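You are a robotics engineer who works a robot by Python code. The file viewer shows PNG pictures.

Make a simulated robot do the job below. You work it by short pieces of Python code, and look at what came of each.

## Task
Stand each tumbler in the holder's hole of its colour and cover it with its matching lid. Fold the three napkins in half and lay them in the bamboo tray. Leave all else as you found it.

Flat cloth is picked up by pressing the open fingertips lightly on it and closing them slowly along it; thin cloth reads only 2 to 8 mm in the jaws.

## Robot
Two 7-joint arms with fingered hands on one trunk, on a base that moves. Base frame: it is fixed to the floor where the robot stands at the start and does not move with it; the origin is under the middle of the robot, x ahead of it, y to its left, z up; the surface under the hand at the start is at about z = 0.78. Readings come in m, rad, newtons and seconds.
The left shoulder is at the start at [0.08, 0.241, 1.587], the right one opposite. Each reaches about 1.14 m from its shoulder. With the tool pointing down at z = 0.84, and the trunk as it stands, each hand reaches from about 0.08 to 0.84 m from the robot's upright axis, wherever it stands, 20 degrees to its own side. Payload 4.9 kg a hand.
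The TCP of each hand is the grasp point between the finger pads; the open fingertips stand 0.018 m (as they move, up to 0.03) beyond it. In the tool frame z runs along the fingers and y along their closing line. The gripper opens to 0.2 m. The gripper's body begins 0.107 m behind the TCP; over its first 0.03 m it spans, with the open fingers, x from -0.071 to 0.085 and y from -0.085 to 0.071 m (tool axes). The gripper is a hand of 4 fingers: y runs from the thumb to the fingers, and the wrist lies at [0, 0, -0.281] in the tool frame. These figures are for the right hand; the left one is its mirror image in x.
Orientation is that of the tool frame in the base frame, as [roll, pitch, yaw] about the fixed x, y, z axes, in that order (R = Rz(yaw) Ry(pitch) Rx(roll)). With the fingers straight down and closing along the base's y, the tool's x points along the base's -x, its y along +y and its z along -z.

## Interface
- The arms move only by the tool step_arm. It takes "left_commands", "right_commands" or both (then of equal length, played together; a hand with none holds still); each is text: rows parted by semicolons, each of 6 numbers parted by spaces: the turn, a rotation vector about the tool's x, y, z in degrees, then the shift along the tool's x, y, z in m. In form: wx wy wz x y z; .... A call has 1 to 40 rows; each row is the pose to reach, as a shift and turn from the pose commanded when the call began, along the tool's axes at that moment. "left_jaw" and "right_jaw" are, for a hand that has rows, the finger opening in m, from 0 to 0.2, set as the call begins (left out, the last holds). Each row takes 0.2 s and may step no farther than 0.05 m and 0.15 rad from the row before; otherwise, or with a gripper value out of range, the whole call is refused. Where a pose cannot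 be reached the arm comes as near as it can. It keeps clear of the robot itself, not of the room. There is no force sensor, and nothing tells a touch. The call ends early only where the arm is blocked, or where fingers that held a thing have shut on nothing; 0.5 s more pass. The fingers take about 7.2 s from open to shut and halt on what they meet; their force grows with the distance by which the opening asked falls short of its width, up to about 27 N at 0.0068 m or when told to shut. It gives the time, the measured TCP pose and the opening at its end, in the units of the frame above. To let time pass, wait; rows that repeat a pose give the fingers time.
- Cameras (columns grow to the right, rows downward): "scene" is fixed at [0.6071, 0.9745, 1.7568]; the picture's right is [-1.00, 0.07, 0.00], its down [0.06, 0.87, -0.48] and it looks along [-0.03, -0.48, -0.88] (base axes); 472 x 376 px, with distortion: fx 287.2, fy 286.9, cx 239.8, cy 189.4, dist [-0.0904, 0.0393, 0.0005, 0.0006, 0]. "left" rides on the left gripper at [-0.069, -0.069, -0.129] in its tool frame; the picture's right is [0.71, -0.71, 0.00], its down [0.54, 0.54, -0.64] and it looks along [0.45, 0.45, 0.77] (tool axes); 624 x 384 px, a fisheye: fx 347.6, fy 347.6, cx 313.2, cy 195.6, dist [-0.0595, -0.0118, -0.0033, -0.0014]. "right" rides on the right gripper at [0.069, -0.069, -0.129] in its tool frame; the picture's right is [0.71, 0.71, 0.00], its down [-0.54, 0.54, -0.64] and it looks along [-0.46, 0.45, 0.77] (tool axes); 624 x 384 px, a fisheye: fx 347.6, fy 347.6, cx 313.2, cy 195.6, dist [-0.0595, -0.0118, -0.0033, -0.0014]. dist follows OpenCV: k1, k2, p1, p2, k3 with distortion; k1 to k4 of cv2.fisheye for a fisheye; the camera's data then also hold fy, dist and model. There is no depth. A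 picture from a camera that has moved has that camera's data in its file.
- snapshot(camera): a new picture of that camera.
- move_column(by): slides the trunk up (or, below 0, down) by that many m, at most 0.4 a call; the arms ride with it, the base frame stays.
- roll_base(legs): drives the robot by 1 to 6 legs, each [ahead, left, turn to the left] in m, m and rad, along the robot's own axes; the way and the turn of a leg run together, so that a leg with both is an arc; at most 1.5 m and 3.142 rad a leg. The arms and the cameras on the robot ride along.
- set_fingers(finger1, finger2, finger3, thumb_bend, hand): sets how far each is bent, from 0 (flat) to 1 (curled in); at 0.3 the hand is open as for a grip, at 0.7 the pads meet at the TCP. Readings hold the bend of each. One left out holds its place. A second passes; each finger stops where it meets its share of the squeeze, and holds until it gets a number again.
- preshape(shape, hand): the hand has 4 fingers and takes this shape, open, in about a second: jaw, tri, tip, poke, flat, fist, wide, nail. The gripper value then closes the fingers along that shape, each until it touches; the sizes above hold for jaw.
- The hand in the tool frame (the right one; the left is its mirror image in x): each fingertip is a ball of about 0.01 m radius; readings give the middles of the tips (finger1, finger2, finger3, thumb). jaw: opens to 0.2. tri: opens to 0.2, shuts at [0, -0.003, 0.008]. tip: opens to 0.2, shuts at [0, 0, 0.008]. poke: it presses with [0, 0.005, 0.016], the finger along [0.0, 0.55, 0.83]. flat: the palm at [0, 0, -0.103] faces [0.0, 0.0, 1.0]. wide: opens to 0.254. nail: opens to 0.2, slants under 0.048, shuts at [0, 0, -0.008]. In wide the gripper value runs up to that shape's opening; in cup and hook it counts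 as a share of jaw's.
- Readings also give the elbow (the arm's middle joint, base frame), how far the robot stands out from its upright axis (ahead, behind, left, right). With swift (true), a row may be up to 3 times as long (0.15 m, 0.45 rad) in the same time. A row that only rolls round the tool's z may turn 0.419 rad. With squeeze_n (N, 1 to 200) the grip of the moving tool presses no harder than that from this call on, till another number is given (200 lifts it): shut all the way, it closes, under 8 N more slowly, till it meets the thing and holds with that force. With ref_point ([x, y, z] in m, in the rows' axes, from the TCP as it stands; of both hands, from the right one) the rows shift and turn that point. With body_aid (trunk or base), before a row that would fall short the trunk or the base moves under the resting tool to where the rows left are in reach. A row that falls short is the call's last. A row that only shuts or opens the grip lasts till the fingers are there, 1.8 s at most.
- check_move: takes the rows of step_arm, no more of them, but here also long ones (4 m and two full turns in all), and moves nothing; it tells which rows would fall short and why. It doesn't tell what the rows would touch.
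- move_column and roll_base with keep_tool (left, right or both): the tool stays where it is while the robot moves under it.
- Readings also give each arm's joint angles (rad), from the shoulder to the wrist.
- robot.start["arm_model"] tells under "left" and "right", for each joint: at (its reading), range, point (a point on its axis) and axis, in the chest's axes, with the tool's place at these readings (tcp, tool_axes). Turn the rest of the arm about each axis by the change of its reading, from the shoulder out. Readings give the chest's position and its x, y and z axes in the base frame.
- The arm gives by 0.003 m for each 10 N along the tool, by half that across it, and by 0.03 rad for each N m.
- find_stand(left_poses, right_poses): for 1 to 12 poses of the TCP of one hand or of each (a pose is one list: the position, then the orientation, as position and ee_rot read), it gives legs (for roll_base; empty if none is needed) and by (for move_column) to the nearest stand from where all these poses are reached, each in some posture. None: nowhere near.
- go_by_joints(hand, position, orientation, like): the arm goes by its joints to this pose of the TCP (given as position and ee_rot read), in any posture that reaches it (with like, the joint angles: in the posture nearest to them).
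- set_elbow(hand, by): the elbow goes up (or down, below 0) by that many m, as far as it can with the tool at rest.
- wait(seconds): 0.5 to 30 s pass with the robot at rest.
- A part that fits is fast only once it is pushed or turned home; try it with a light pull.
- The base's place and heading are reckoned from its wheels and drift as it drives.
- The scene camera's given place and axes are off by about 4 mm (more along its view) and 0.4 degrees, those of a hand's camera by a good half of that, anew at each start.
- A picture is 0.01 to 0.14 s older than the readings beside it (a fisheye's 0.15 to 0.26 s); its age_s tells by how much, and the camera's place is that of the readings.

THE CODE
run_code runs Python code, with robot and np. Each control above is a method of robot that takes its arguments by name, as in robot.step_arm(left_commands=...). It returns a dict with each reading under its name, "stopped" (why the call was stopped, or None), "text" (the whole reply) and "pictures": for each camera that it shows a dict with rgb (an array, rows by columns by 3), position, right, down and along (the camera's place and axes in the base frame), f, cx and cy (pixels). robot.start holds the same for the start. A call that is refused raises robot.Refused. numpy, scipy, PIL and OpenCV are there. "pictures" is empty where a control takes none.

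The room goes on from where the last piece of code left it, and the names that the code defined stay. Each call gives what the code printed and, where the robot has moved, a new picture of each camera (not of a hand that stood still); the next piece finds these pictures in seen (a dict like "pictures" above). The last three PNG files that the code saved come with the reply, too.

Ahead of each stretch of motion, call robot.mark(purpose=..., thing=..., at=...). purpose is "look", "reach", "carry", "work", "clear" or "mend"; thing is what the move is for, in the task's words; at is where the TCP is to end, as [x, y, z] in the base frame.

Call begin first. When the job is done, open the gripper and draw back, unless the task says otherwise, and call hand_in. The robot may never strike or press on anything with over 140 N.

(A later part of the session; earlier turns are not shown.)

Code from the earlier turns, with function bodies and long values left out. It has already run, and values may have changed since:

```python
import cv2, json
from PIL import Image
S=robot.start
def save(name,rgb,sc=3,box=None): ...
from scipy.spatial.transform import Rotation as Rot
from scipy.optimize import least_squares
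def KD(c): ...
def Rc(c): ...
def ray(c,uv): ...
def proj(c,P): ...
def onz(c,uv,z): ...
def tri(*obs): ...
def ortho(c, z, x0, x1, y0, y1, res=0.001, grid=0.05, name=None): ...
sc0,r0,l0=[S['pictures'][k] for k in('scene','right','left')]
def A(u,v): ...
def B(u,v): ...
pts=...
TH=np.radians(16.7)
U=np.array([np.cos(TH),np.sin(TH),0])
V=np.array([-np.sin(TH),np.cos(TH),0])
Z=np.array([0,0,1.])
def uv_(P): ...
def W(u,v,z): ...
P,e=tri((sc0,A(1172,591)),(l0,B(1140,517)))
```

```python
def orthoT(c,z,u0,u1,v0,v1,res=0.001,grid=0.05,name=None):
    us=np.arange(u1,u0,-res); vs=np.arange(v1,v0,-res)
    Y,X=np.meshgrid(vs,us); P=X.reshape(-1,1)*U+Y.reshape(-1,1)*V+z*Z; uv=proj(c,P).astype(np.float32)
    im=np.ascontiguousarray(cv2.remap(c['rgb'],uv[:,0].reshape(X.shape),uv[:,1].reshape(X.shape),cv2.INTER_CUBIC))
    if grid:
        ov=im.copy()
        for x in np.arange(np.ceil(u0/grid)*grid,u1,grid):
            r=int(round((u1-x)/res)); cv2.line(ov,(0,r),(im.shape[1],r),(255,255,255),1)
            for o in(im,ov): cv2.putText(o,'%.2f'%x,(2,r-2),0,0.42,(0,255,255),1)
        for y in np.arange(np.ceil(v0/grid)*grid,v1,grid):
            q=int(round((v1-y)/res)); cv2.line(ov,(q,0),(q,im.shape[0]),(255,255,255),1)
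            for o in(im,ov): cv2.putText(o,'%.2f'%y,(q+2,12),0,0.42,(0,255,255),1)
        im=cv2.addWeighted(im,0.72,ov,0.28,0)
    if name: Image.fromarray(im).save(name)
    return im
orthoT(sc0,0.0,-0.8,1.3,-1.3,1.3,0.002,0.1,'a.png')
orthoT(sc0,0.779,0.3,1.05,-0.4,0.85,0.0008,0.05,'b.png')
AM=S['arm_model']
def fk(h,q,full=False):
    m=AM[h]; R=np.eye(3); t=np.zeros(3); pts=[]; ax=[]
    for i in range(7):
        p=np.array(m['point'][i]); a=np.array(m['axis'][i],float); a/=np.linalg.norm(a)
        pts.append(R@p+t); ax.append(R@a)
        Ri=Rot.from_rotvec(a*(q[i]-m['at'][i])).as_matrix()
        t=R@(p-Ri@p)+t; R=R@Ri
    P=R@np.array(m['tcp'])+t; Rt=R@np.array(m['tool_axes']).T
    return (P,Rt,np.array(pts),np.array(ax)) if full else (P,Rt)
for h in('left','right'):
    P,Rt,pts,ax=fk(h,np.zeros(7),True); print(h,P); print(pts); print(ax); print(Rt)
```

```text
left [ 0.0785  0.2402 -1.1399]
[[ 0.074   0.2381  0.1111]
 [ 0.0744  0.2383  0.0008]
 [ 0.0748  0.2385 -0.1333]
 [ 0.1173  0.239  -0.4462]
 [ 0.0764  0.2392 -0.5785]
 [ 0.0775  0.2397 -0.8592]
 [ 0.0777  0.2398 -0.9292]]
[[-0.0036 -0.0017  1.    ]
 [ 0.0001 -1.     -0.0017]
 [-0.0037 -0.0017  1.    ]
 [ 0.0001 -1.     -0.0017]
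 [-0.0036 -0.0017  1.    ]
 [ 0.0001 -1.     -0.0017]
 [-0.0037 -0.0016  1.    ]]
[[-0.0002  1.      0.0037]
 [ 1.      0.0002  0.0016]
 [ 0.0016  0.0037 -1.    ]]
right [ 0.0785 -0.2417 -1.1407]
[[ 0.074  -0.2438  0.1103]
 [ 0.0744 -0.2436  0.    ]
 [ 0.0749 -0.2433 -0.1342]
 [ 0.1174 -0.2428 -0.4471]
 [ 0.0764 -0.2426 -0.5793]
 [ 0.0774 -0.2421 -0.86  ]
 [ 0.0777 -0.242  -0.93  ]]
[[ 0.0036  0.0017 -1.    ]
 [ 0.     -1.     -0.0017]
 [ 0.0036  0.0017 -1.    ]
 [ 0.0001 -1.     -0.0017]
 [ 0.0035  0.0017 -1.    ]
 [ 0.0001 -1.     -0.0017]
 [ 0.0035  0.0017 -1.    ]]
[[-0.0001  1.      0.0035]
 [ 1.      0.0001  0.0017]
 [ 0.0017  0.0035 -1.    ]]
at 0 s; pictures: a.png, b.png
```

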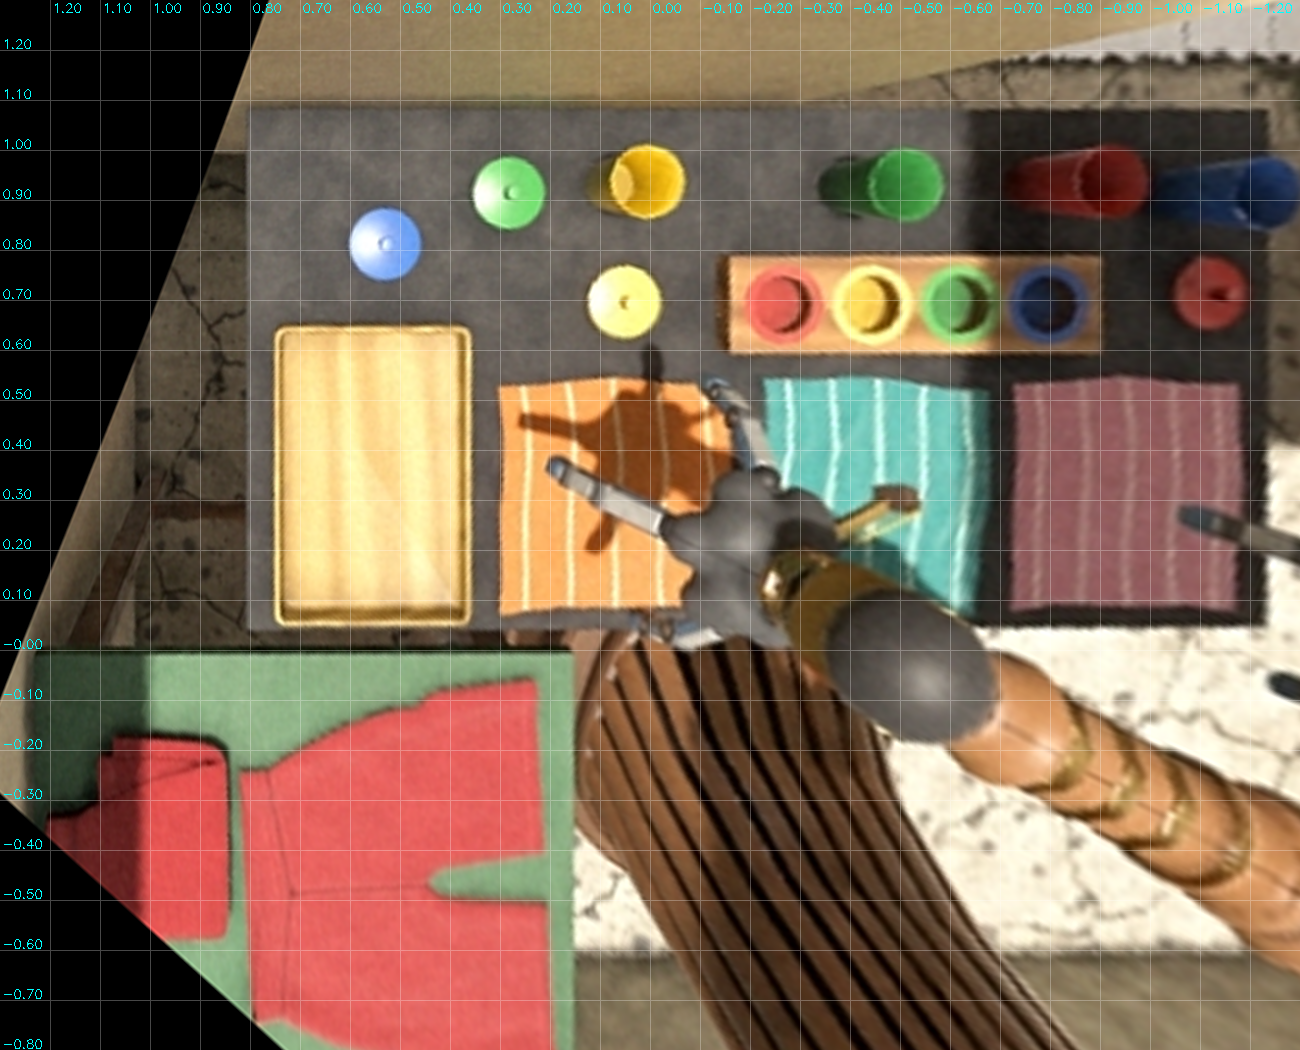

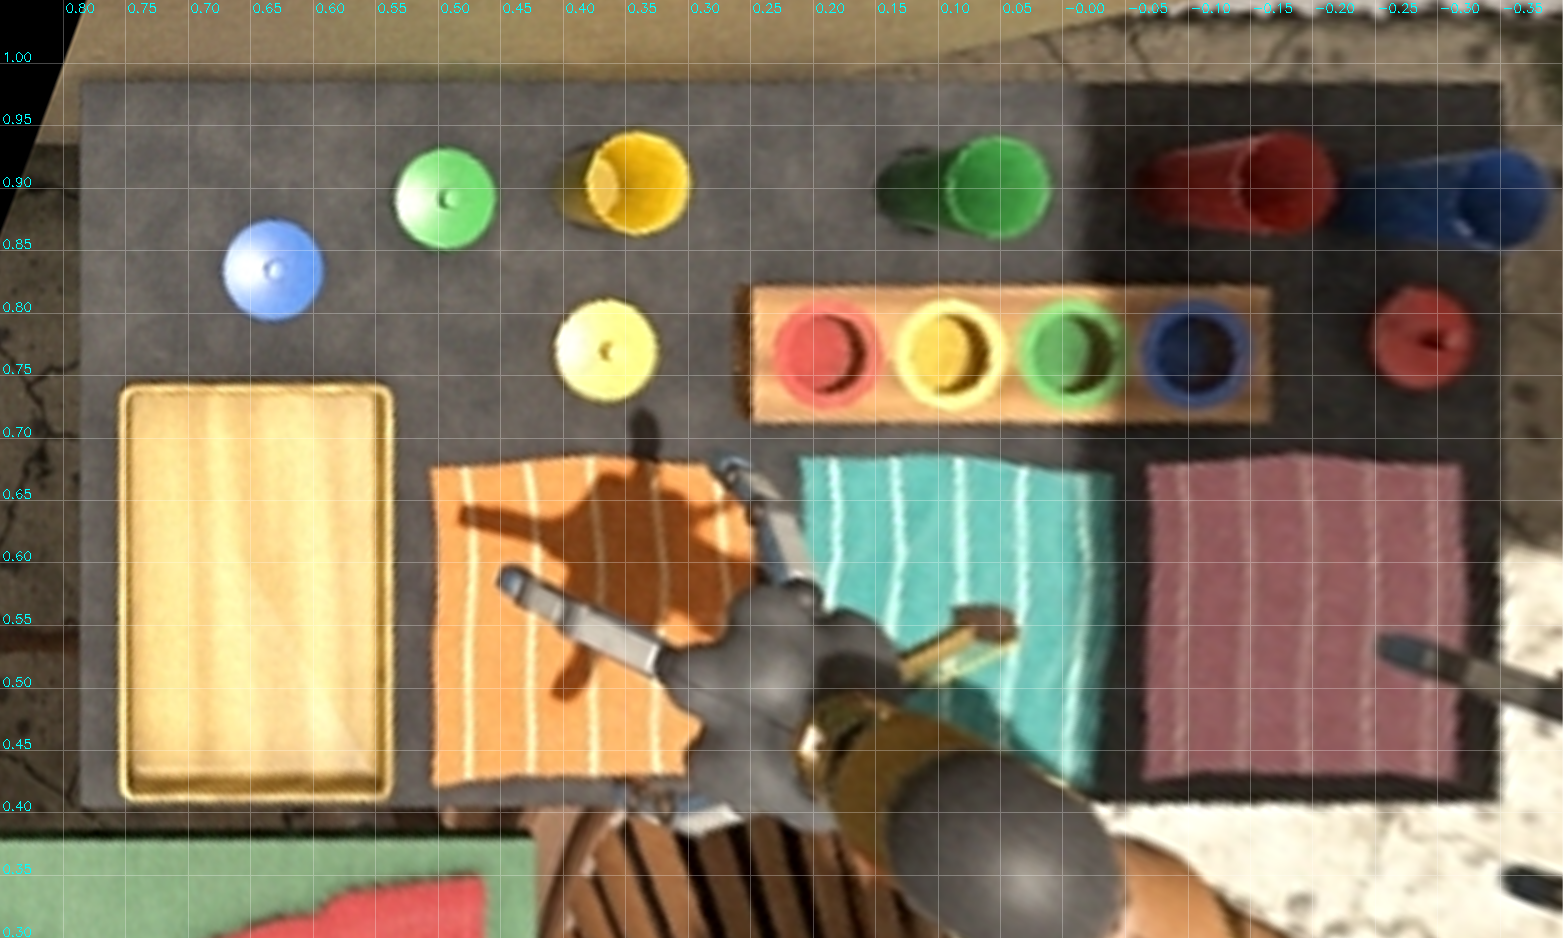

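```python
from scipy.ndimage import map_coordinates, gaussian_filter
def circ(u,v,z,r,ang): return (u+r*np.cos(ang))[:,None]*U+(v+r*np.sin(ang))[:,None]*V+z*Z
def edge_pts(c,u,v,z,r,w=2.5,n=90,mode='edge',thr=6,angs=None,sig=0.6):
    ang=np.linspace(0,2*np.pi,n,endpoint=False) if angs is None else angs
    p=proj(c,circ(u,v,z,r,ang)); p2=proj(c,circ(u,v,z,r,ang+0.01)); t=p2-p; t/=np.linalg.norm(t,axis=1)[:,None]; nr=np.c_[t[:,1],-t[:,0]]
    s=np.arange(-w-1,w+1.01,0.1); out=[]
    img=gaussian_filter(c['rgb'].astype(float),(sig,sig,0)); H,Wd=img.shape[:2]
    from scipy.ndimage import spline_filter
    co=[spline_filter(img[...,k],3) for k in range(3)]
    for i in range(len(ang)):
        if not(3<p[i,0]<Wd-4 and 3<p[i,1]<H-4): continue
        prof=0
        for o in(-1,0,1):
            q=p[i]+s[:,None]*nr[i]+o*t[i]
            prof=prof+np.stack([map_coordinates(co[k],[q[:,1],q[:,0]],order=3,prefilter=False) for k in range(3)],1)/3
        g=np.linalg.norm(prof[10:]-prof[:-10],axis=1); ss=(s[10:]+s[:-10])/2
        if mode=='ridge':
            L=prof.sum(1); g=(2*L[10:-10]-L[:-20]-L[20:]); ss=s[10:-10]
        j=np.argmax(g)
        if g[j]>thr and 0<j<len(g)-1: out.append(p[i]+ss[j]*nr[i])
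    return np.array(out)
def resid(c,pts,u,v,z,r):
    P=onz(c,pts,z); d=np.c_[P@U-u,P@V-v]; return (np.hypot(d[:,0],d[:,1])-r)
def fit1(c,u,v,z,r,fixr=False,w=3,it=3,**k):
    for i in range(it):
        pts=edge_pts(c,u,v,z,r,w=max(1.5,w-i),**k)
        o=least_squares(lambda x:resid(c,pts,x[0],x[1],z,r if fixr else x[2])*1000,[u,v,r],loss='cauchy',f_scale=0.5,x_scale=0.001)
        u,v=o.x[:2]; r=r if fixr else o.x[2]
    e=resid(c,pts,u,v,z,r); inl=np.abs(e)<0.0012
    return np.array([u,v,z,r]),pts[inl],len(pts)
def show(c,circs,name,box=None,sc=4,pts=None):
    box=box or (0,0,c['rgb'].shape[1],c['rgb'].shape[0])
    im=np.array(Image.fromarray(c['rgb']).crop(box).resize((int((box[2]-box[0])*sc),int((box[3]-box[1])*sc)),Image.BICUBIC))
    for x in circs:
        p=(proj(c,circ(*x,np.linspace(0,2*np.pi,60)))-box[:2]+.5)*sc-.5
        for q in p: cv2.circle(im,(int(round(q[0])),int(round(q[1]))),1,(255,0,255),-1)
    if pts is not None:
        for q in (np.array(pts)-box[:2]+.5)*sc-.5: cv2.circle(im,(int(round(q[0])),int(round(q[1]))),2,(0,255,255),-1)
    Image.fromarray(im).save(name)
hv={'blue':-0.080,'green':0.015,'yellow':0.110,'red':0.205}
cs=[];cr=[]
for k,v in hv.items():
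    for r in(0.0425,0.0325):
        a=fit1(sc0,0.767,v,0.806,r,w=1.5); b=fit1(r0,0.767,v,0.806,r,w=3); print('hole',k,a[0],len(a[1]),b[0],len(b[1])); cs.append(a[0]); cr.append(b[0])
for k,(u,v) in {'blue':(0.885,-0.237),'red':(0.897,-0.078),'green':(0.895,0.126),'yellow':(0.896,0.382)}.items():
    a=fit1(sc0,u,v,0.874,0.0365,w=2); print('rim',k,a[0],len(a[1])); cs.append(a[0])
    if k!='yellow': b=fit1(r0,u,v,0.874,0.0365,w=4); print('   ',b[0],len(b[1])); cr.append(b[0])
for k,(u,v) in {'blue':(0.833,0.634),'red':(0.779,-0.279),'green':(0.891,0.497),'yellow':(0.770,0.369)}.items():
    a=fit1(sc0,u,v,0.787,0.04,w=2); print('lid',k,a[0],len(a[1])); cs.append(a[0])
b=fit1(r0,0.779,-0.279,0.787,0.04); print('red lid r',b[0],len(b[1])); cr.append(b[0])
b=fit1(l0,0.891,0.497,0.787,0.04); print('green lid l',b[0],len(b[1]))
show(sc0,cs,'a.png',(130,80,260,330),6); show(r0,cr,'b.png',(100,80,470,340),4)
```

```text
hole blue [ 0.7694 -0.0823  0.806   0.0305] 90 [ 0.767  -0.0784  0.806   0.0429] 90
hole blue [ 0.7693 -0.0823  0.806   0.0305] 90 [ 0.7667 -0.0786  0.806   0.0316] 90
hole green [0.7693 0.0137 0.806  0.031 ] 67 [0.7666 0.0176 0.806  0.0427] 90
hole green [0.7694 0.0136 0.806  0.031 ] 88 [0.766  0.017  0.806  0.0315] 83
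hole yellow [0.7697 0.1094 0.806  0.0421] 40 [0.7663 0.1132 0.806  0.043 ] 87
hole yellow [0.7696 0.1096 0.806  0.0313] 62 [0.7658 0.1127 0.806  0.0315] 90
hole red [0.769  0.2055 0.806  0.041 ] 35 [0.766  0.2088 0.806  0.0426] 73
hole red [0.7695 0.2051 0.806  0.0309] 67 [0.7655 0.2084 0.806  0.0311] 70
rim blue [ 0.8883 -0.2454  0.874   0.0333] 53
    [ 0.8895 -0.2375  0.874   0.034 ] 41
rim red [ 0.8996 -0.0889  0.874   0.0345] 68
    [ 0.8998 -0.0797  0.874   0.0349] 65
rim green [0.8962 0.1209 0.874  0.0375] 80
    [0.8944 0.1272 0.874  0.0372] 74
rim yellow [0.8998 0.3804 0.874  0.037 ] 90
lid blue [0.8344 0.6328 0.787  0.039 ] 90
lid red [ 0.7801 -0.278   0.787   0.0385] 81
lid green [0.8909 0.4961 0.787  0.039 ] 90
lid yellow [0.7706 0.3687 0.787  0.0395] 90
red lid r [ 0.7754 -0.2786  0.787   0.0394] 75
green lid l [0.8895 0.497  0.787  0.0391] 66
at 0 s; pictures: a.png, b.png
```

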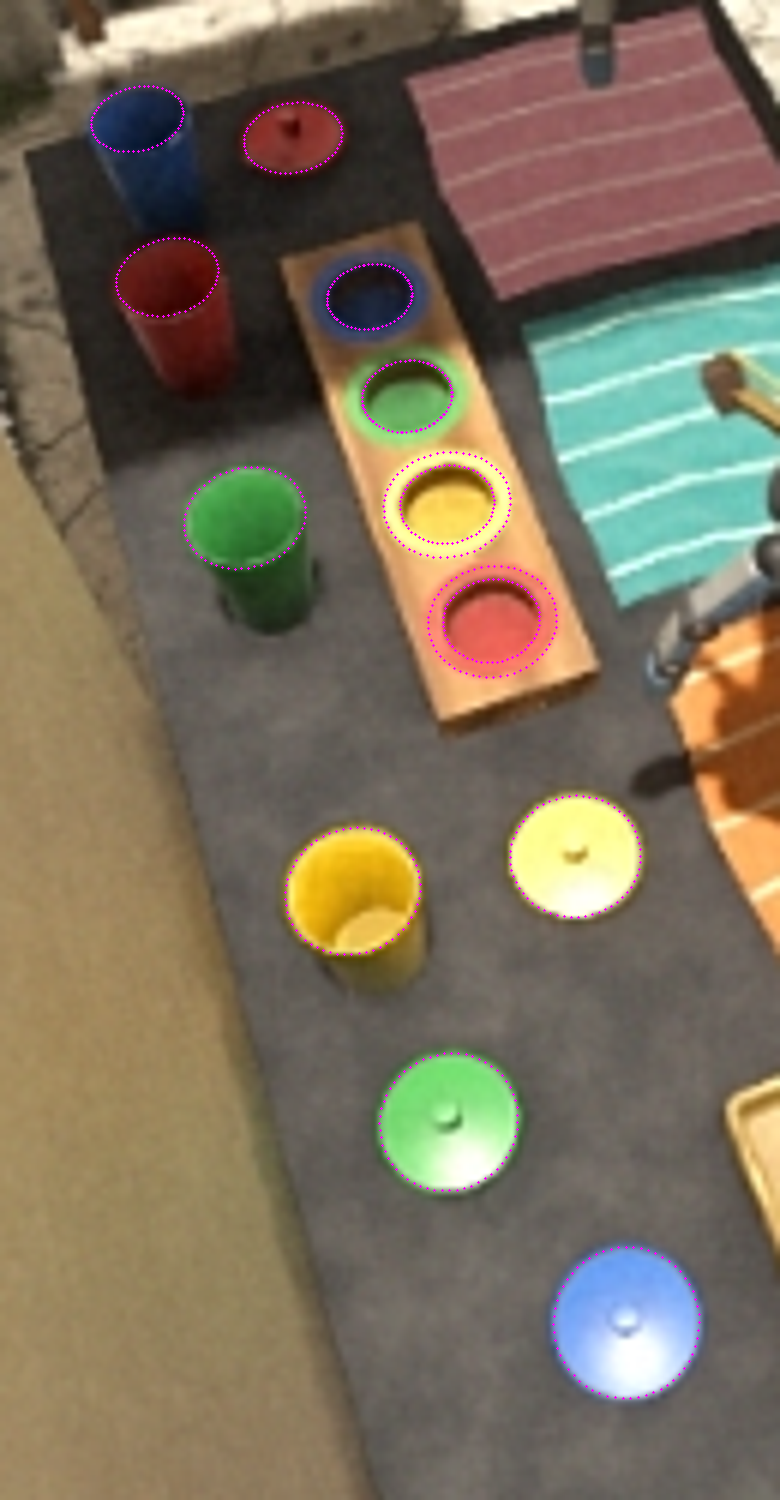

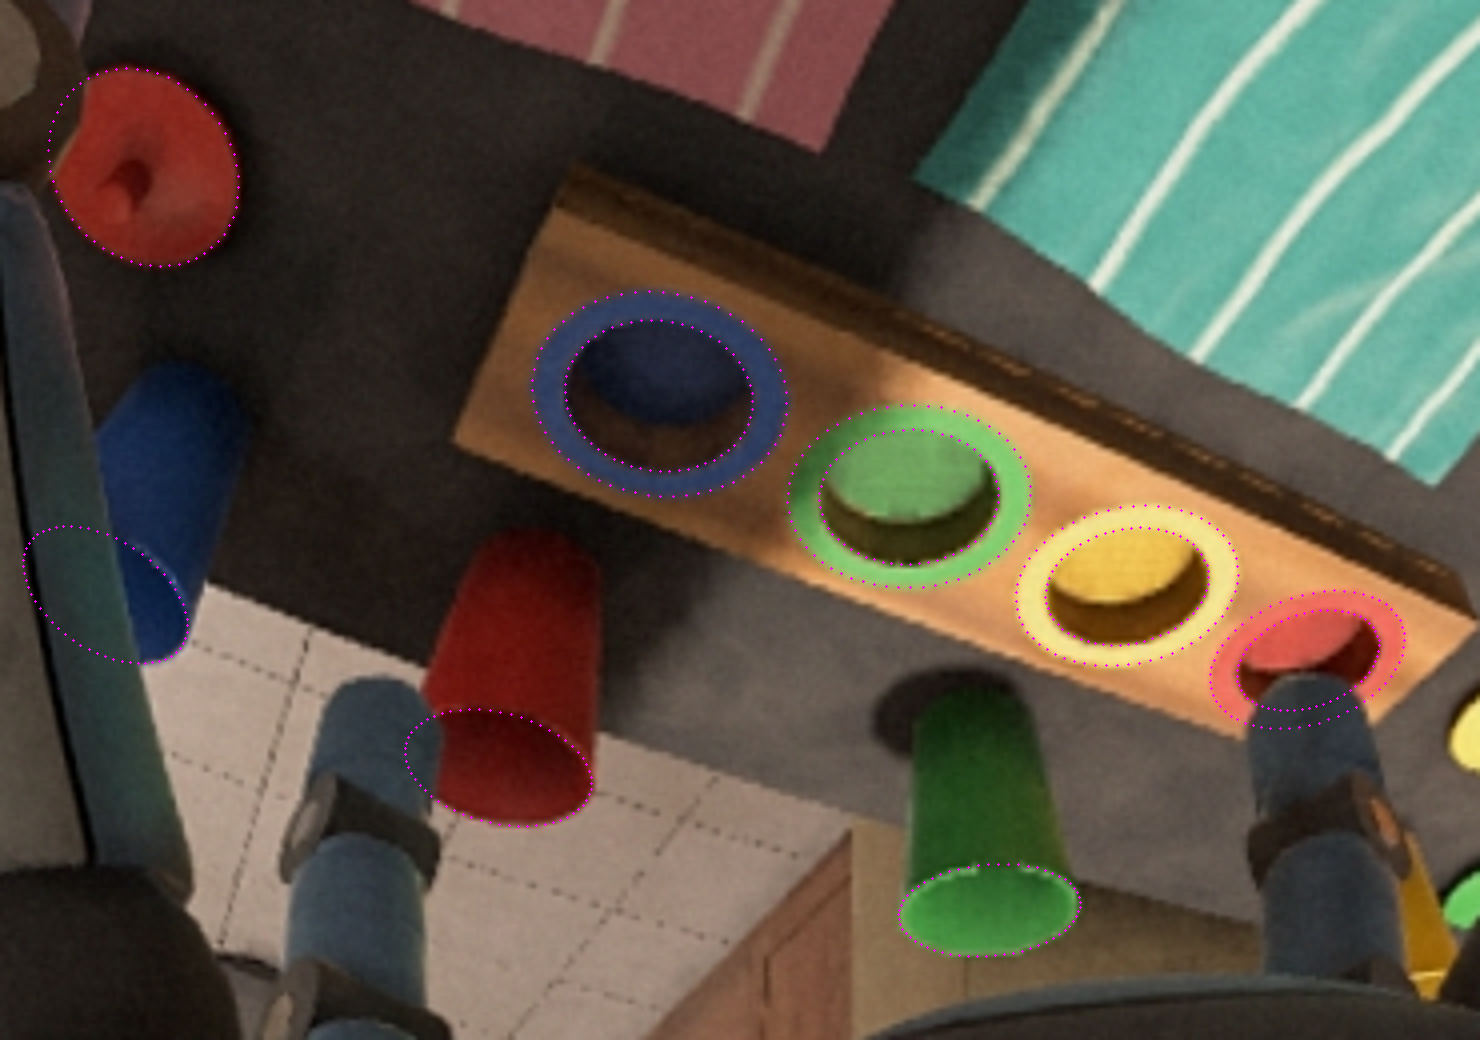

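```python
RD=np.diag([-1.,1,-1])
def Rz(a): return Rot.from_euler('z',a,degrees=True).as_matrix()
def Rdown(yaw): return Rz(np.degrees(TH)+yaw)@RD      # yaw relative to the table
def eul(R): return Rot.from_matrix(R).as_euler('xyz')
def ik(h,P,R,q0,n=60):
    lim=np.array(AM[h]['range']); q=np.array(q0,float)
    for i in range(n):
        p,r,pts,ax=fk(h,q,True); e=np.r_[P-p,0.3*Rot.from_matrix(R@r.T).as_rotvec()]
        if np.linalg.norm(e)<3e-4: break
        J=np.r_[np.cross(ax,p-pts).T,0.3*ax.T]
        for _ in range(2):
            dq=J.T@np.linalg.solve(J@J.T+1e-4*np.eye(6),e)
            bad=((q<=lim[:,0]+0.031)&(dq<0))|((q>=lim[:,1]-0.031)&(dq>0)); J[:,bad]=0
        dq*=min(1,0.3/np.abs(dq).max()) if np.abs(dq).max()>0 else 1
        q=np.clip(q+dq,lim[:,0]+0.03,lim[:,1]-0.03)
    return q,np.linalg.norm(e)
def chest(st): # u,v,heading (rel. table, deg), trunk
    R=Rz(np.degrees(TH)+st[2]); return W(st[0],st[1],1.587+st[3])+R@np.array([0.005,0.002,0]),R
def reach(h,st,P,R,q0=None):
    c,Rb=chest(st); p=Rb.T@(P-c); r=Rb.T@R
    sh=np.array(AM[h]['point'][1]); d=np.linalg.norm(p-0.281*r[:,2]-sh)
    s=1 if h=='left' else -1
    q,e=ik(h,p,r,q0 if q0 is not None else [0,0.6,s*0 +(1.0),1.5,-0.5,-1.5,0])
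    el=c+Rb@fk(h,q,True)[2][3]
    return d,e,q,uv_(el)
jobs=[('right',(0.888,-0.24,0.85),-45),('right',(0.898,-0.083,0.85),-45),('right',(0.767,0.207,0.85),-45),('right',(0.767,0.207,1.01),-45),('right',(0.777,-0.279,0.80),-45),
('left',(0.895,0.125,0.85),-45),('left',(0.898,0.381,0.85),-45),('left',(0.767,-0.08,0.9),-45),('left',(0.834,0.633,0.80),-45),('left',(0.89,0.497,0.80),-45),('left',(0.77,0.369,0.80),-45),
('right',(0.55,-0.29,0.79),0),('left',(0.55,-0.09,0.79),0),('right',(0.55,0.28,0.79),0),('left',(0.55,0.48,0.79),0)]
for st in [(0.06,0.0,0,-0.2),(0.06,0.03,5,-0.22)]:
    print(st)
    for h,p,y in jobs:
        d,e,q,el=reach(h,st,W(*p),Rdown(y)); print(h,p,round(d,3),round(e,4),np.round(q,2),np.round(el,2))
lp=[list(W(*p))+list(eul(Rdown(y))) for h,p,y in jobs[:11] if h=='left']; rp=[list(W(*p))+list(eul(Rdown(y))) for h,p,y in jobs[:11] if h=='right']
print(robot.find_stand(left_poses=lp,right_poses=rp)['text'])
```

```text
(0.06, 0.0, 0, -0.2)
right (0.888, -0.24, 0.85) 0.791 0.0002 [-0.25  0.79  0.52  1.02 -0.37 -1.74 -0.98] [ 0.48 -0.18  1.1 ]
right (0.898, -0.083, 0.85) 0.816 0.0 [-0.41  0.88  0.51  0.86 -0.39 -1.67 -0.75] [ 0.48 -0.11  1.13]
right (0.767, 0.207, 0.85) 0.813 0.0 [-0.83  0.86  0.5   0.88 -0.37 -1.68 -0.34] [0.4  0.01 1.12]
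right (0.767, 0.207, 1.01) 0.777 0.0 [-0.99  1.04  0.78  1.1  -0.7  -1.9  -0.52] [0.39 0.08 1.19]
right (0.777, -0.279, 0.8) 0.708 0.0001 [-0.33  0.5   0.59  1.41 -0.28 -1.83 -1.05] [ 0.38 -0.18  1.01]
left (0.895, 0.125, 0.85) 0.806 0.0003 [-0.5   0.92  0.85  0.93 -0.64 -1.63  0.64] [0.48 0.09 1.14]
left (0.898, 0.381, 0.85) 0.813 0.0001 [-0.15  0.94  0.86  0.88 -0.66 -1.61  0.31] [0.52 0.21 1.15]
left (0.767, -0.08, 0.9) 0.734 0.0001 [-0.98  0.83  0.92  1.3  -0.65 -1.83  0.85] [ 0.36 -0.03  1.11]
left (0.834, 0.633, 0.8) 0.855 0.0001 [ 0.33  1.04  0.84  0.48 -0.71 -1.39  0.1 ] [0.51 0.4  1.19]
left (0.89, 0.497, 0.8) 0.851 0.0 [ 0.12  1.01  0.84  0.55 -0.7  -1.41  0.26] [0.53 0.32 1.18]
left (0.77, 0.369, 0.8) 0.713 0.0 [-0.4   0.62  0.96  1.39 -0.51 -1.76  0.22] [0.41 0.16 1.04]
right (0.55, -0.29, 0.79) 0.52 0.0002 [-1.24 -0.18  1.23  2.04  0.19 -1.98 -1.48] [ 0.16 -0.32  0.94]
left (0.55, -0.09, 0.79) 0.615 0.0003 [-1.71  0.57  1.45  1.75 -0.58 -1.79  1.72] [ 0.15 -0.01  1.01]
right (0.55, 0.28, 0.79) 0.735 0.0001 [-1.18  0.53  0.43  1.3  -0.22 -1.79 -0.82] [ 0.26 -0.01  1.02]
left (0.55, 0.48, 0.79) 0.571 0.0 [-0.67  0.31  1.42  1.89 -0.33 -1.92  0.71] [0.28 0.18 0.96]
(0.06, 0.03, 5, -0.22)
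right (0.888, -0.24, 0.85) 0.766 0.0002 [-0.15  0.75  0.54  1.16 -0.37 -1.82 -1.05] [ 0.49 -0.15  1.07]
right (0.898, -0.083, 0.85) 0.784 0.0001 [-0.34  0.8   0.53  1.06 -0.39 -1.78 -0.83] [ 0.49 -0.08  1.08]
right (0.767, 0.207, 0.85) 0.77 0.0 [-0.79  0.76  0.53  1.14 -0.37 -1.81 -0.4 ] [0.39 0.04 1.07]
right (0.767, 0.207, 1.01) 0.737 0.0002 [-1.02  1.08  0.99  1.29 -0.9  -1.91 -0.7 ] [0.37 0.14 1.18]
right (0.777, -0.279, 0.8) 0.684 0.0001 [-0.22  0.48  0.61  1.51 -0.28 -1.9  -1.13] [ 0.39 -0.15  0.99]
left (0.895, 0.125, 0.85) 0.826 0.0002 [-0.56  1.    0.81  0.79 -0.65 -1.6   0.72] [0.48 0.12 1.15]
left (0.898, 0.381, 0.85) 0.822 0.0 [-0.25  0.99  0.83  0.82 -0.66 -1.61  0.38] [0.51 0.24 1.15]
left (0.767, -0.08, 0.9) 0.763 0.0002 [-1.06  0.95  0.97  1.17 -0.76 -1.77  0.87] [ 0.36 -0.02  1.13]
left (0.834, 0.633, 0.8) 0.85 0.0 [ 0.17  1.03  0.82  0.56 -0.69 -1.45  0.13] [0.5  0.41 1.16]
left (0.89, 0.497, 0.8) 0.852 0.0001 [-0.    1.05  0.82  0.52 -0.69 -1.43  0.32] [0.52 0.34 1.17]
left (0.77, 0.369, 0.8) 0.718 0.0 [-0.5   0.66  0.92  1.37 -0.52 -1.78  0.28] [0.4  0.19 1.03]
right (0.55, -0.29, 0.79) 0.497 0.0 [-1.22 -0.37  1.27  2.11  0.39 -1.97 -1.35] [ 0.16 -0.36  0.95]
left (0.55, -0.09, 0.79) 0.639 0.0 [-1.71  0.67  1.38  1.67 -0.67 -1.77  1.71] [ 0.15 -0.01  1.02]
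right (0.55, 0.28, 0.79) 0.688 0.0003 [-1.13  0.44  0.46  1.49 -0.2  -1.89 -0.83] [0.26 0.   0.98]
left (0.55, 0.48, 0.79) 0.562 0.0001 [-0.8   0.32  1.37  1.92 -0.35 -1.97  0.79] [0.26 0.21 0.95]
legs: [[0.15, 0.15, 0.0], [0.0, 0.0, 0.262]]
by: -0.3
at 0 s; pictures: scene
```

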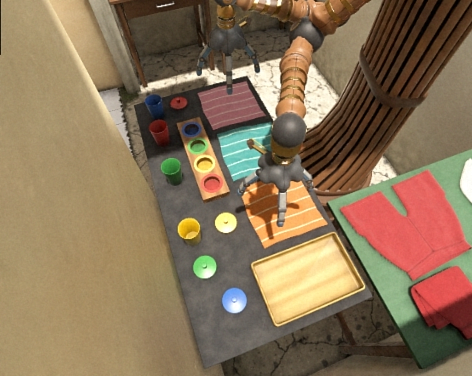

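```python
from scipy.spatial.transform import Slerp
from scipy.interpolate import splprep, splev
last=dict(S); LOG=[]; PICS=[]; STAND=0
def meas(h,r=None):
    r=r or last; return np.array(r[h+'_position'],float),Rot.from_euler('xyz',r[h+'_ee_rot']).as_matrix()
CMD={}
def resync(hs=('left','right')):
    for h in hs: CMD[h]=meas(h)
def yawof(R):
    M=R@RD.T; return (np.degrees(np.arctan2(M[1,0],M[0,0])-TH)+180)%360-180
def rep(r):
    global last
    last={**last,**{k:v for k,v in r.items()}}; LOG.append({k:v for k,v in r.items() if k!='pictures'})
    print('t',r.get('clock'),'stopped:',r.get('stopped'),'| base',last.get('robot x, y, heading'),'chest z',last['chest position'][2])
    for h in('left','right'):
        P,R=meas(h); d=(uv_(P)-uv_(CMD[h][0]))*1000 if h in CMD else 0
        print(' ',h,uv_(P),'err',np.round(d,1),'yaw %.1f'%yawof(R),'z-ax',np.round(uv_(R[:,2]),3),'open',last[h+'_opening'],'elbow',np.round(uv_(last[h+'_elbow']),2),'q',last[h+'_joint angles'])
    return r
def snap(k):
    c=robot.snapshot(camera=k)['pictures'][k]; c=dict(c); c['name']=k; c['stand']=STAND
    if k!='scene': c['tcp']=meas(k); c['tips']=np.array(last[k+'_fingertips'])
    PICS.append(c); return c
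for c,k in((sc0,'scene'),(r0,'right'),(l0,'left')):
    c['name']=k; c['stand']=0
    if k!='scene': c['tcp']=meas(k); c['tips']=np.array(S[k+'_fingertips'])
    PICS.append(c)
def rounded(pts,rad):
    pts=[np.array(p,float) for p in pts]; out=[pts[0]]; idx=[0]
    for i in range(1,len(pts)-1):
        a,b,c=pts[i-1],pts[i],pts[i+1]; la=np.linalg.norm(b-a); lc=np.linalg.norm(c-b)
        r=rad[i-1] if np.ndim(rad) else rad
        ra=min(r,la*(0.95 if i==1 else 0.5)); rc=min(r,lc*(0.95 if i==len(pts)-2 else 0.5))
        p0=b+(a-b)/max(la,1e-9)*ra; p2=b+(c-b)/max(lc,1e-9)*rc
        for j,t in enumerate(np.linspace(0,1,21)):
            out.append((1-t)**2*p0+2*t*(1-t)*b+t*t*p2)
            if j==10: idx.append(len(out)-1)
    out.append(pts[-1]); idx.append(len(out)-1); out=np.array(out)
    s=np.r_[0,np.cumsum(np.linalg.norm(np.diff(out,axis=0),axis=1)+1e-9)]
    return out,s,s[idx]
def ease(n,a=0.25,b=0.35):
    t=(np.arange(n)+.5)/n; v=np.minimum(1,np.minimum(t/a if a else 1,(1-t)/b if b else 1)); v=np.maximum(v,0.08); return np.cumsum(v)/v.sum()
def path(h,wps,n=None,v=0.04,rad=0.05,a=0.25,b=0.35,start=None,w=0.12):
    """wps: list of ((u,v,z), R or yaw or None); returns list of poses"""
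    P0,R0=start or CMD[h]; Ps=[P0]+[W(*p) for p,_ in wps]
    out,s,sw=rounded(Ps,rad); ks=[0];Rs=[R0]
    for i,(_,R) in enumerate(wps):
        if R is None and i<len(wps)-1: continue
        ks.append(sw[i+1]); Rs.append(Rs[-1] if R is None else (Rdown(R) if np.ndim(R)==0 else R))
    sl=Slerp(ks,Rot.from_matrix(Rs)); m=n or 2
    while True:
        ss=np.clip(ease(m,a,b)*s[-1],0,ks[-1]); P=np.stack([np.interp(ss,s,out[:,k]) for k in range(3)],1); R=sl(ss).as_matrix()
        dp=np.linalg.norm(np.diff(np.r_[[P0],P],axis=0),axis=1).max(); RR=np.r_[[R0],R]
        dr=max(np.linalg.norm(Rot.from_matrix(RR[i].T@RR[i+1]).as_rotvec()) for i in range(m))
        if dp<=v and dr<=w: return list(zip(P,R))
        m+=1
def rows(h,poses):
    P0,R0=CMD[h]
    return '; '.join(' '.join('%.3f'%x for x in np.degrees(Rot.from_matrix(R0.T@R).as_rotvec()))+' '+' '.join('%.5f'%x for x in R0.T@(P-P0)) for P,R in poses)
def pad(d):
    n=max(len(p) for p in d.values()); return {h:list(p)+[p[-1]]*(n-len(p)) for h,p in d.items()}
def hold(h,n): return [CMD[h]]*n
def chk(**d):
    d=pad(d); r=robot.check_move(**{h+'_commands':rows(h,p) for h,p in d.items()}); print('check:',r['text'][:900]); return r
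def go(left=None,right=None,**k):
    d=pad({h:p for h,p in(('left',left),('right',right)) if p is not None})
    r=robot.step_arm(**{h+'_commands':rows(h,p) for h,p in d.items()},**k)
    for h,p in d.items(): CMD[h]=p[-1]
    rep(r)
    if r['stopped'] or 'short' in r['text']: print(r['text'])
    return r
robot.mark(purpose='reach',thing='green tumbler and blue tumbler',at=[float(x) for x in W(0.895,0.125,0.87)])
r=robot.roll_base(legs=[[0.087,0.0635,0.2895]]); STAND=1
last={**last,**r}; resync(); rep(r); print(r['text'])
r1=snap('right'); l1=snap('left'); s1=snap('scene')
```

```text
t 1.9 stopped: None | base [0.077, 0.0761, 0.286] chest z 1.5869
  left [0.5592 0.5944 0.9633] err [0. 0. 0.] yaw -0.4 z-ax [-0.003 -0.004 -1.   ] open 0.1999 elbow [0.43 0.2  1.23] q [-0.497, 0.651, 1.7, 1.827, -0.649, -1.696, 0.239]
  right [0.6797 0.1094 1.0423] err [0. 0. 0.] yaw -0.4 z-ax [-0.003 -0.004 -1.   ] open 0.1999 elbow [0.29 0.02 1.21] q [-1.234, 0.513, 0.953, 1.667, -0.445, -1.944, -1.396]
clock: 1.9
left_position: [0.3648, 0.73, 0.9633]
left_ee_rot: [-3.138, -0.003, -2.857]
left_opening: 0.1999
left_shape: jaw
left_bend: [0.3, 0.3, 0.3, 0.3]
left_fingertips: [[-0.1096, -0.0005, 0.0074], [-0.0006, 0.1099, 0.0083], [0.1097, -0.0004, 0.0085], [-0.0004, -0.11, 0.0085]]
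left_joint angles: [-0.497, 0.651, 1.7, 1.827, -0.649, -1.696, 0.239]
left_elbow: [0.355, 0.312, 1.228]
right_position: [0.6196, 0.3001, 1.0423]
right_ee_rot: [-3.138, -0.003, -2.857]
right_opening: 0.1999
right_shape: jaw
right_bend: [0.3, 0.3, 0.3, 0.3]
right_fingertips: [[0.1088, 0.0001, 0.008], [-0.0003, 0.1089, 0.0088], [-0.1092, 0.0004, 0.0078], [-0.0004, -0.1096, 0.0086]]
right_joint angles: [-1.234, 0.513, 0.953, 1.667, -0.445, -1.944, -1.396]
right_elbow: [0.267, 0.1039, 1.209]
trunk travel left (down, up): [-0.605, 0.235]
robot x, y, heading: [0.077, 0.0761, 0.286]
stands out: [0.7, 0.3, 0.67, 0.34]
chest position: [0.0818, 0.0805, 1.5869]
chest axes: [[0.9599, 0.2803, -0.0042], [-0.2803, 0.9599, -0.0027], [0.0033, 0.0037, 1.0]]
at 2 s; pictures: scene, right, left
```

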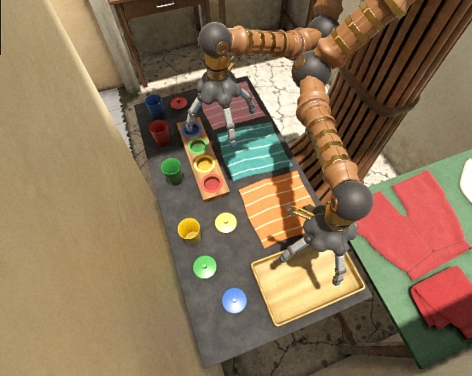

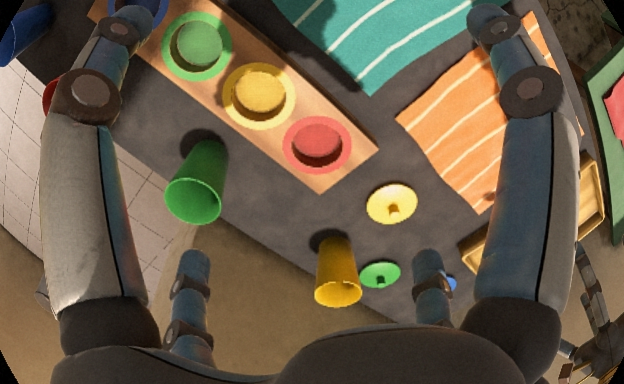

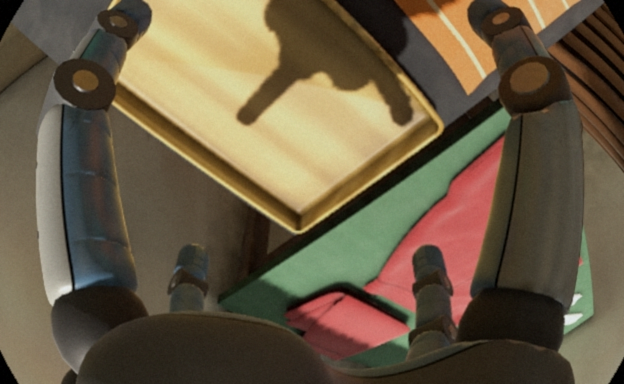

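```python
save('a.png',r1['rgb'],2.5)
for k,v in hv.items():
    if k!='blue': b=fit1(r1,0.767,v,0.806,0.0315,w=4); print('hole',k,b[0],len(b[1]))
for k,(u,v) in {'green':(0.895,0.126),'yellow':(0.896,0.382)}.items():
    b=fit1(r1,u,v,0.876,0.0365,w=4); print('rim',k,b[0],len(b[1]))
for k,(u,v) in {'green':(0.891,0.497),'yellow':(0.770,0.369)}.items():
    b=fit1(r1,u,v,0.787,0.039,w=4); print('lid',k,b[0],len(b[1]))
for p in [(196,230),(170,280),(152,315)]:
    d=ray(r1,p); c=uv_(r1['position']); d=uv_(d); print('az',np.degrees(np.arctan2(d[1],d[0])),c, 'v at u=1:',c[1]+(1-c[0])*d[1]/d[0])
pl=path('left',[((0.72,0.42,1.0),None),((0.86,0.2,0.99),-45),((0.893,0.125,0.96),-45)],n=18,rad=0.1)
pr=path('right',[((0.86,-0.2,1.01),-45),((0.888,-0.24,0.96),-45)],n=16,rad=0.1)
print(len(pl),len(pr)); chk(left=pl,right=pr);
```

```text
hole green [0.7659 0.0106 0.806  0.0317] 89
hole yellow [0.7666 0.1067 0.806  0.0318] 77
hole red [0.7672 0.2024 0.806  0.0314] 90
rim green [0.8943 0.119  0.876  0.0344] 56
rim yellow [0.8984 0.3781 0.876  0.0368] 79
lid green [0.8889 0.4895 0.787  0.0391] 86
lid yellow [0.768  0.3633 0.787  0.0393] 90
az 18.400035734420566 [0.6101 0.0414 1.1712] v at u=1: 0.17110873671444934
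az 16.38423577159876 [0.6101 0.0414 1.1712] v at u=1: 0.1560446377460788
az 14.997177568508292 [0.6101 0.0414 1.1712] v at u=1: 0.14586112862019107
21 16
check: every row is in reach
left fingertips at the last pose, as now bent (base frame): [[0.915, 0.322, 0.953], [0.87, 0.471, 0.953], [0.721, 0.426, 0.953], [0.766, 0.277, 0.953]]
right fingertips at the last pose, as now bent (base frame): [[0.823, 0.075, 0.953], [0.97, 0.119, 0.953], [1.014, -0.028, 0.953], [0.866, -0.074, 0.953]]
at 2 s; pictures: scene, a.png
```

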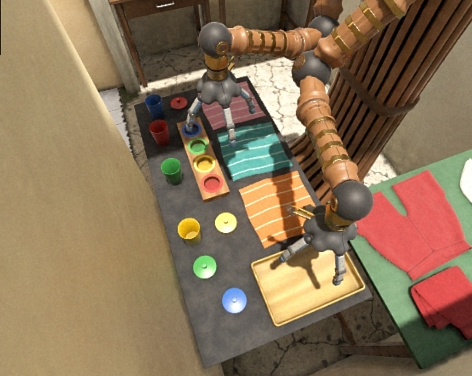

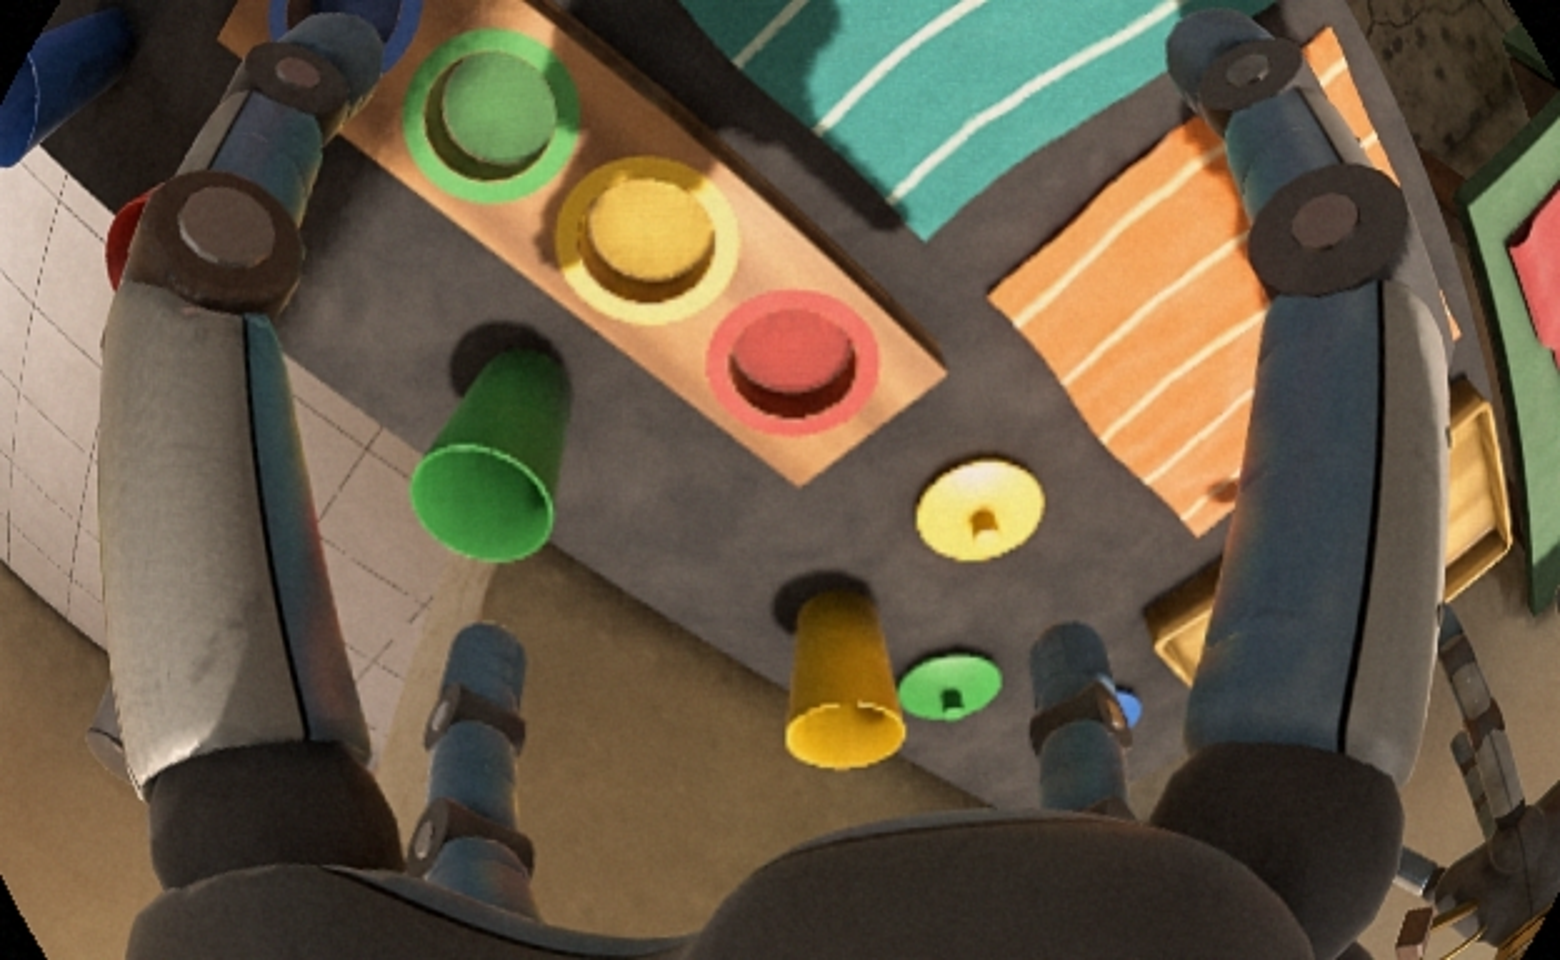

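```python
robot.mark(purpose='reach',thing='green tumbler and blue tumbler',at=[float(x) for x in W(0.894,0.119,0.87)])
pl=path('left',[((0.72,0.42,1.0),None),((0.86,0.2,0.99),-45),((0.894,0.119,0.95),-45)],n=18,rad=0.1)
pr=path('right',[((0.86,-0.2,1.01),-45),((0.887,-0.246,0.95),-45)],n=18,rad=0.1)
r=go(left=pl,right=pr,left_jaw=0.105,right_jaw=0.105)
print(last['left_fingertips'],last['left_bend'],last['right_fingertips'],last['chest axes'])
r2=snap('right'); l2=snap('left'); s2=snap('scene')
```

```text
t 8.3 stopped: None | base [0.0769, 0.0757, 0.286] chest z 1.5866
  left [0.892  0.1175 0.9511] err [-2.  -1.5  1.1] yaw -44.9 z-ax [-0.002  0.002 -1.   ] open 0.1052 elbow [0.5  0.06 1.37] q [-0.716, 1.072, 1.569, 0.906, -1.166, -1.269, 0.543]
  right [ 0.8859 -0.2477  0.9511] err [-1.1 -1.7  1.1] yaw -44.9 z-ax [ 0.004  0.004 -1.   ] open 0.1046 elbow [ 0.49 -0.1   1.29] q [-0.393, 0.785, 1.007, 1.03, -0.635, -1.524, -1.215]
[[-0.0617, 0.0, 0.0082], [-0.0005, 0.0619, 0.0076], [0.0621, 0.0006, 0.0081], [-0.0001, -0.0634, 0.0079]] [0.49, 0.49, 0.49, 0.49] [[0.0622, 0.0, 0.0075], [0.0003, 0.0618, 0.0089], [-0.0612, 0.0004, 0.0074], [0.0002, -0.0631, 0.0079]] [[0.96, 0.28, -0.0055], [-0.28, 0.96, 0.0008], [0.0055, 0.0007, 1.0]]
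at 8 s; pictures: scene, right, left
```

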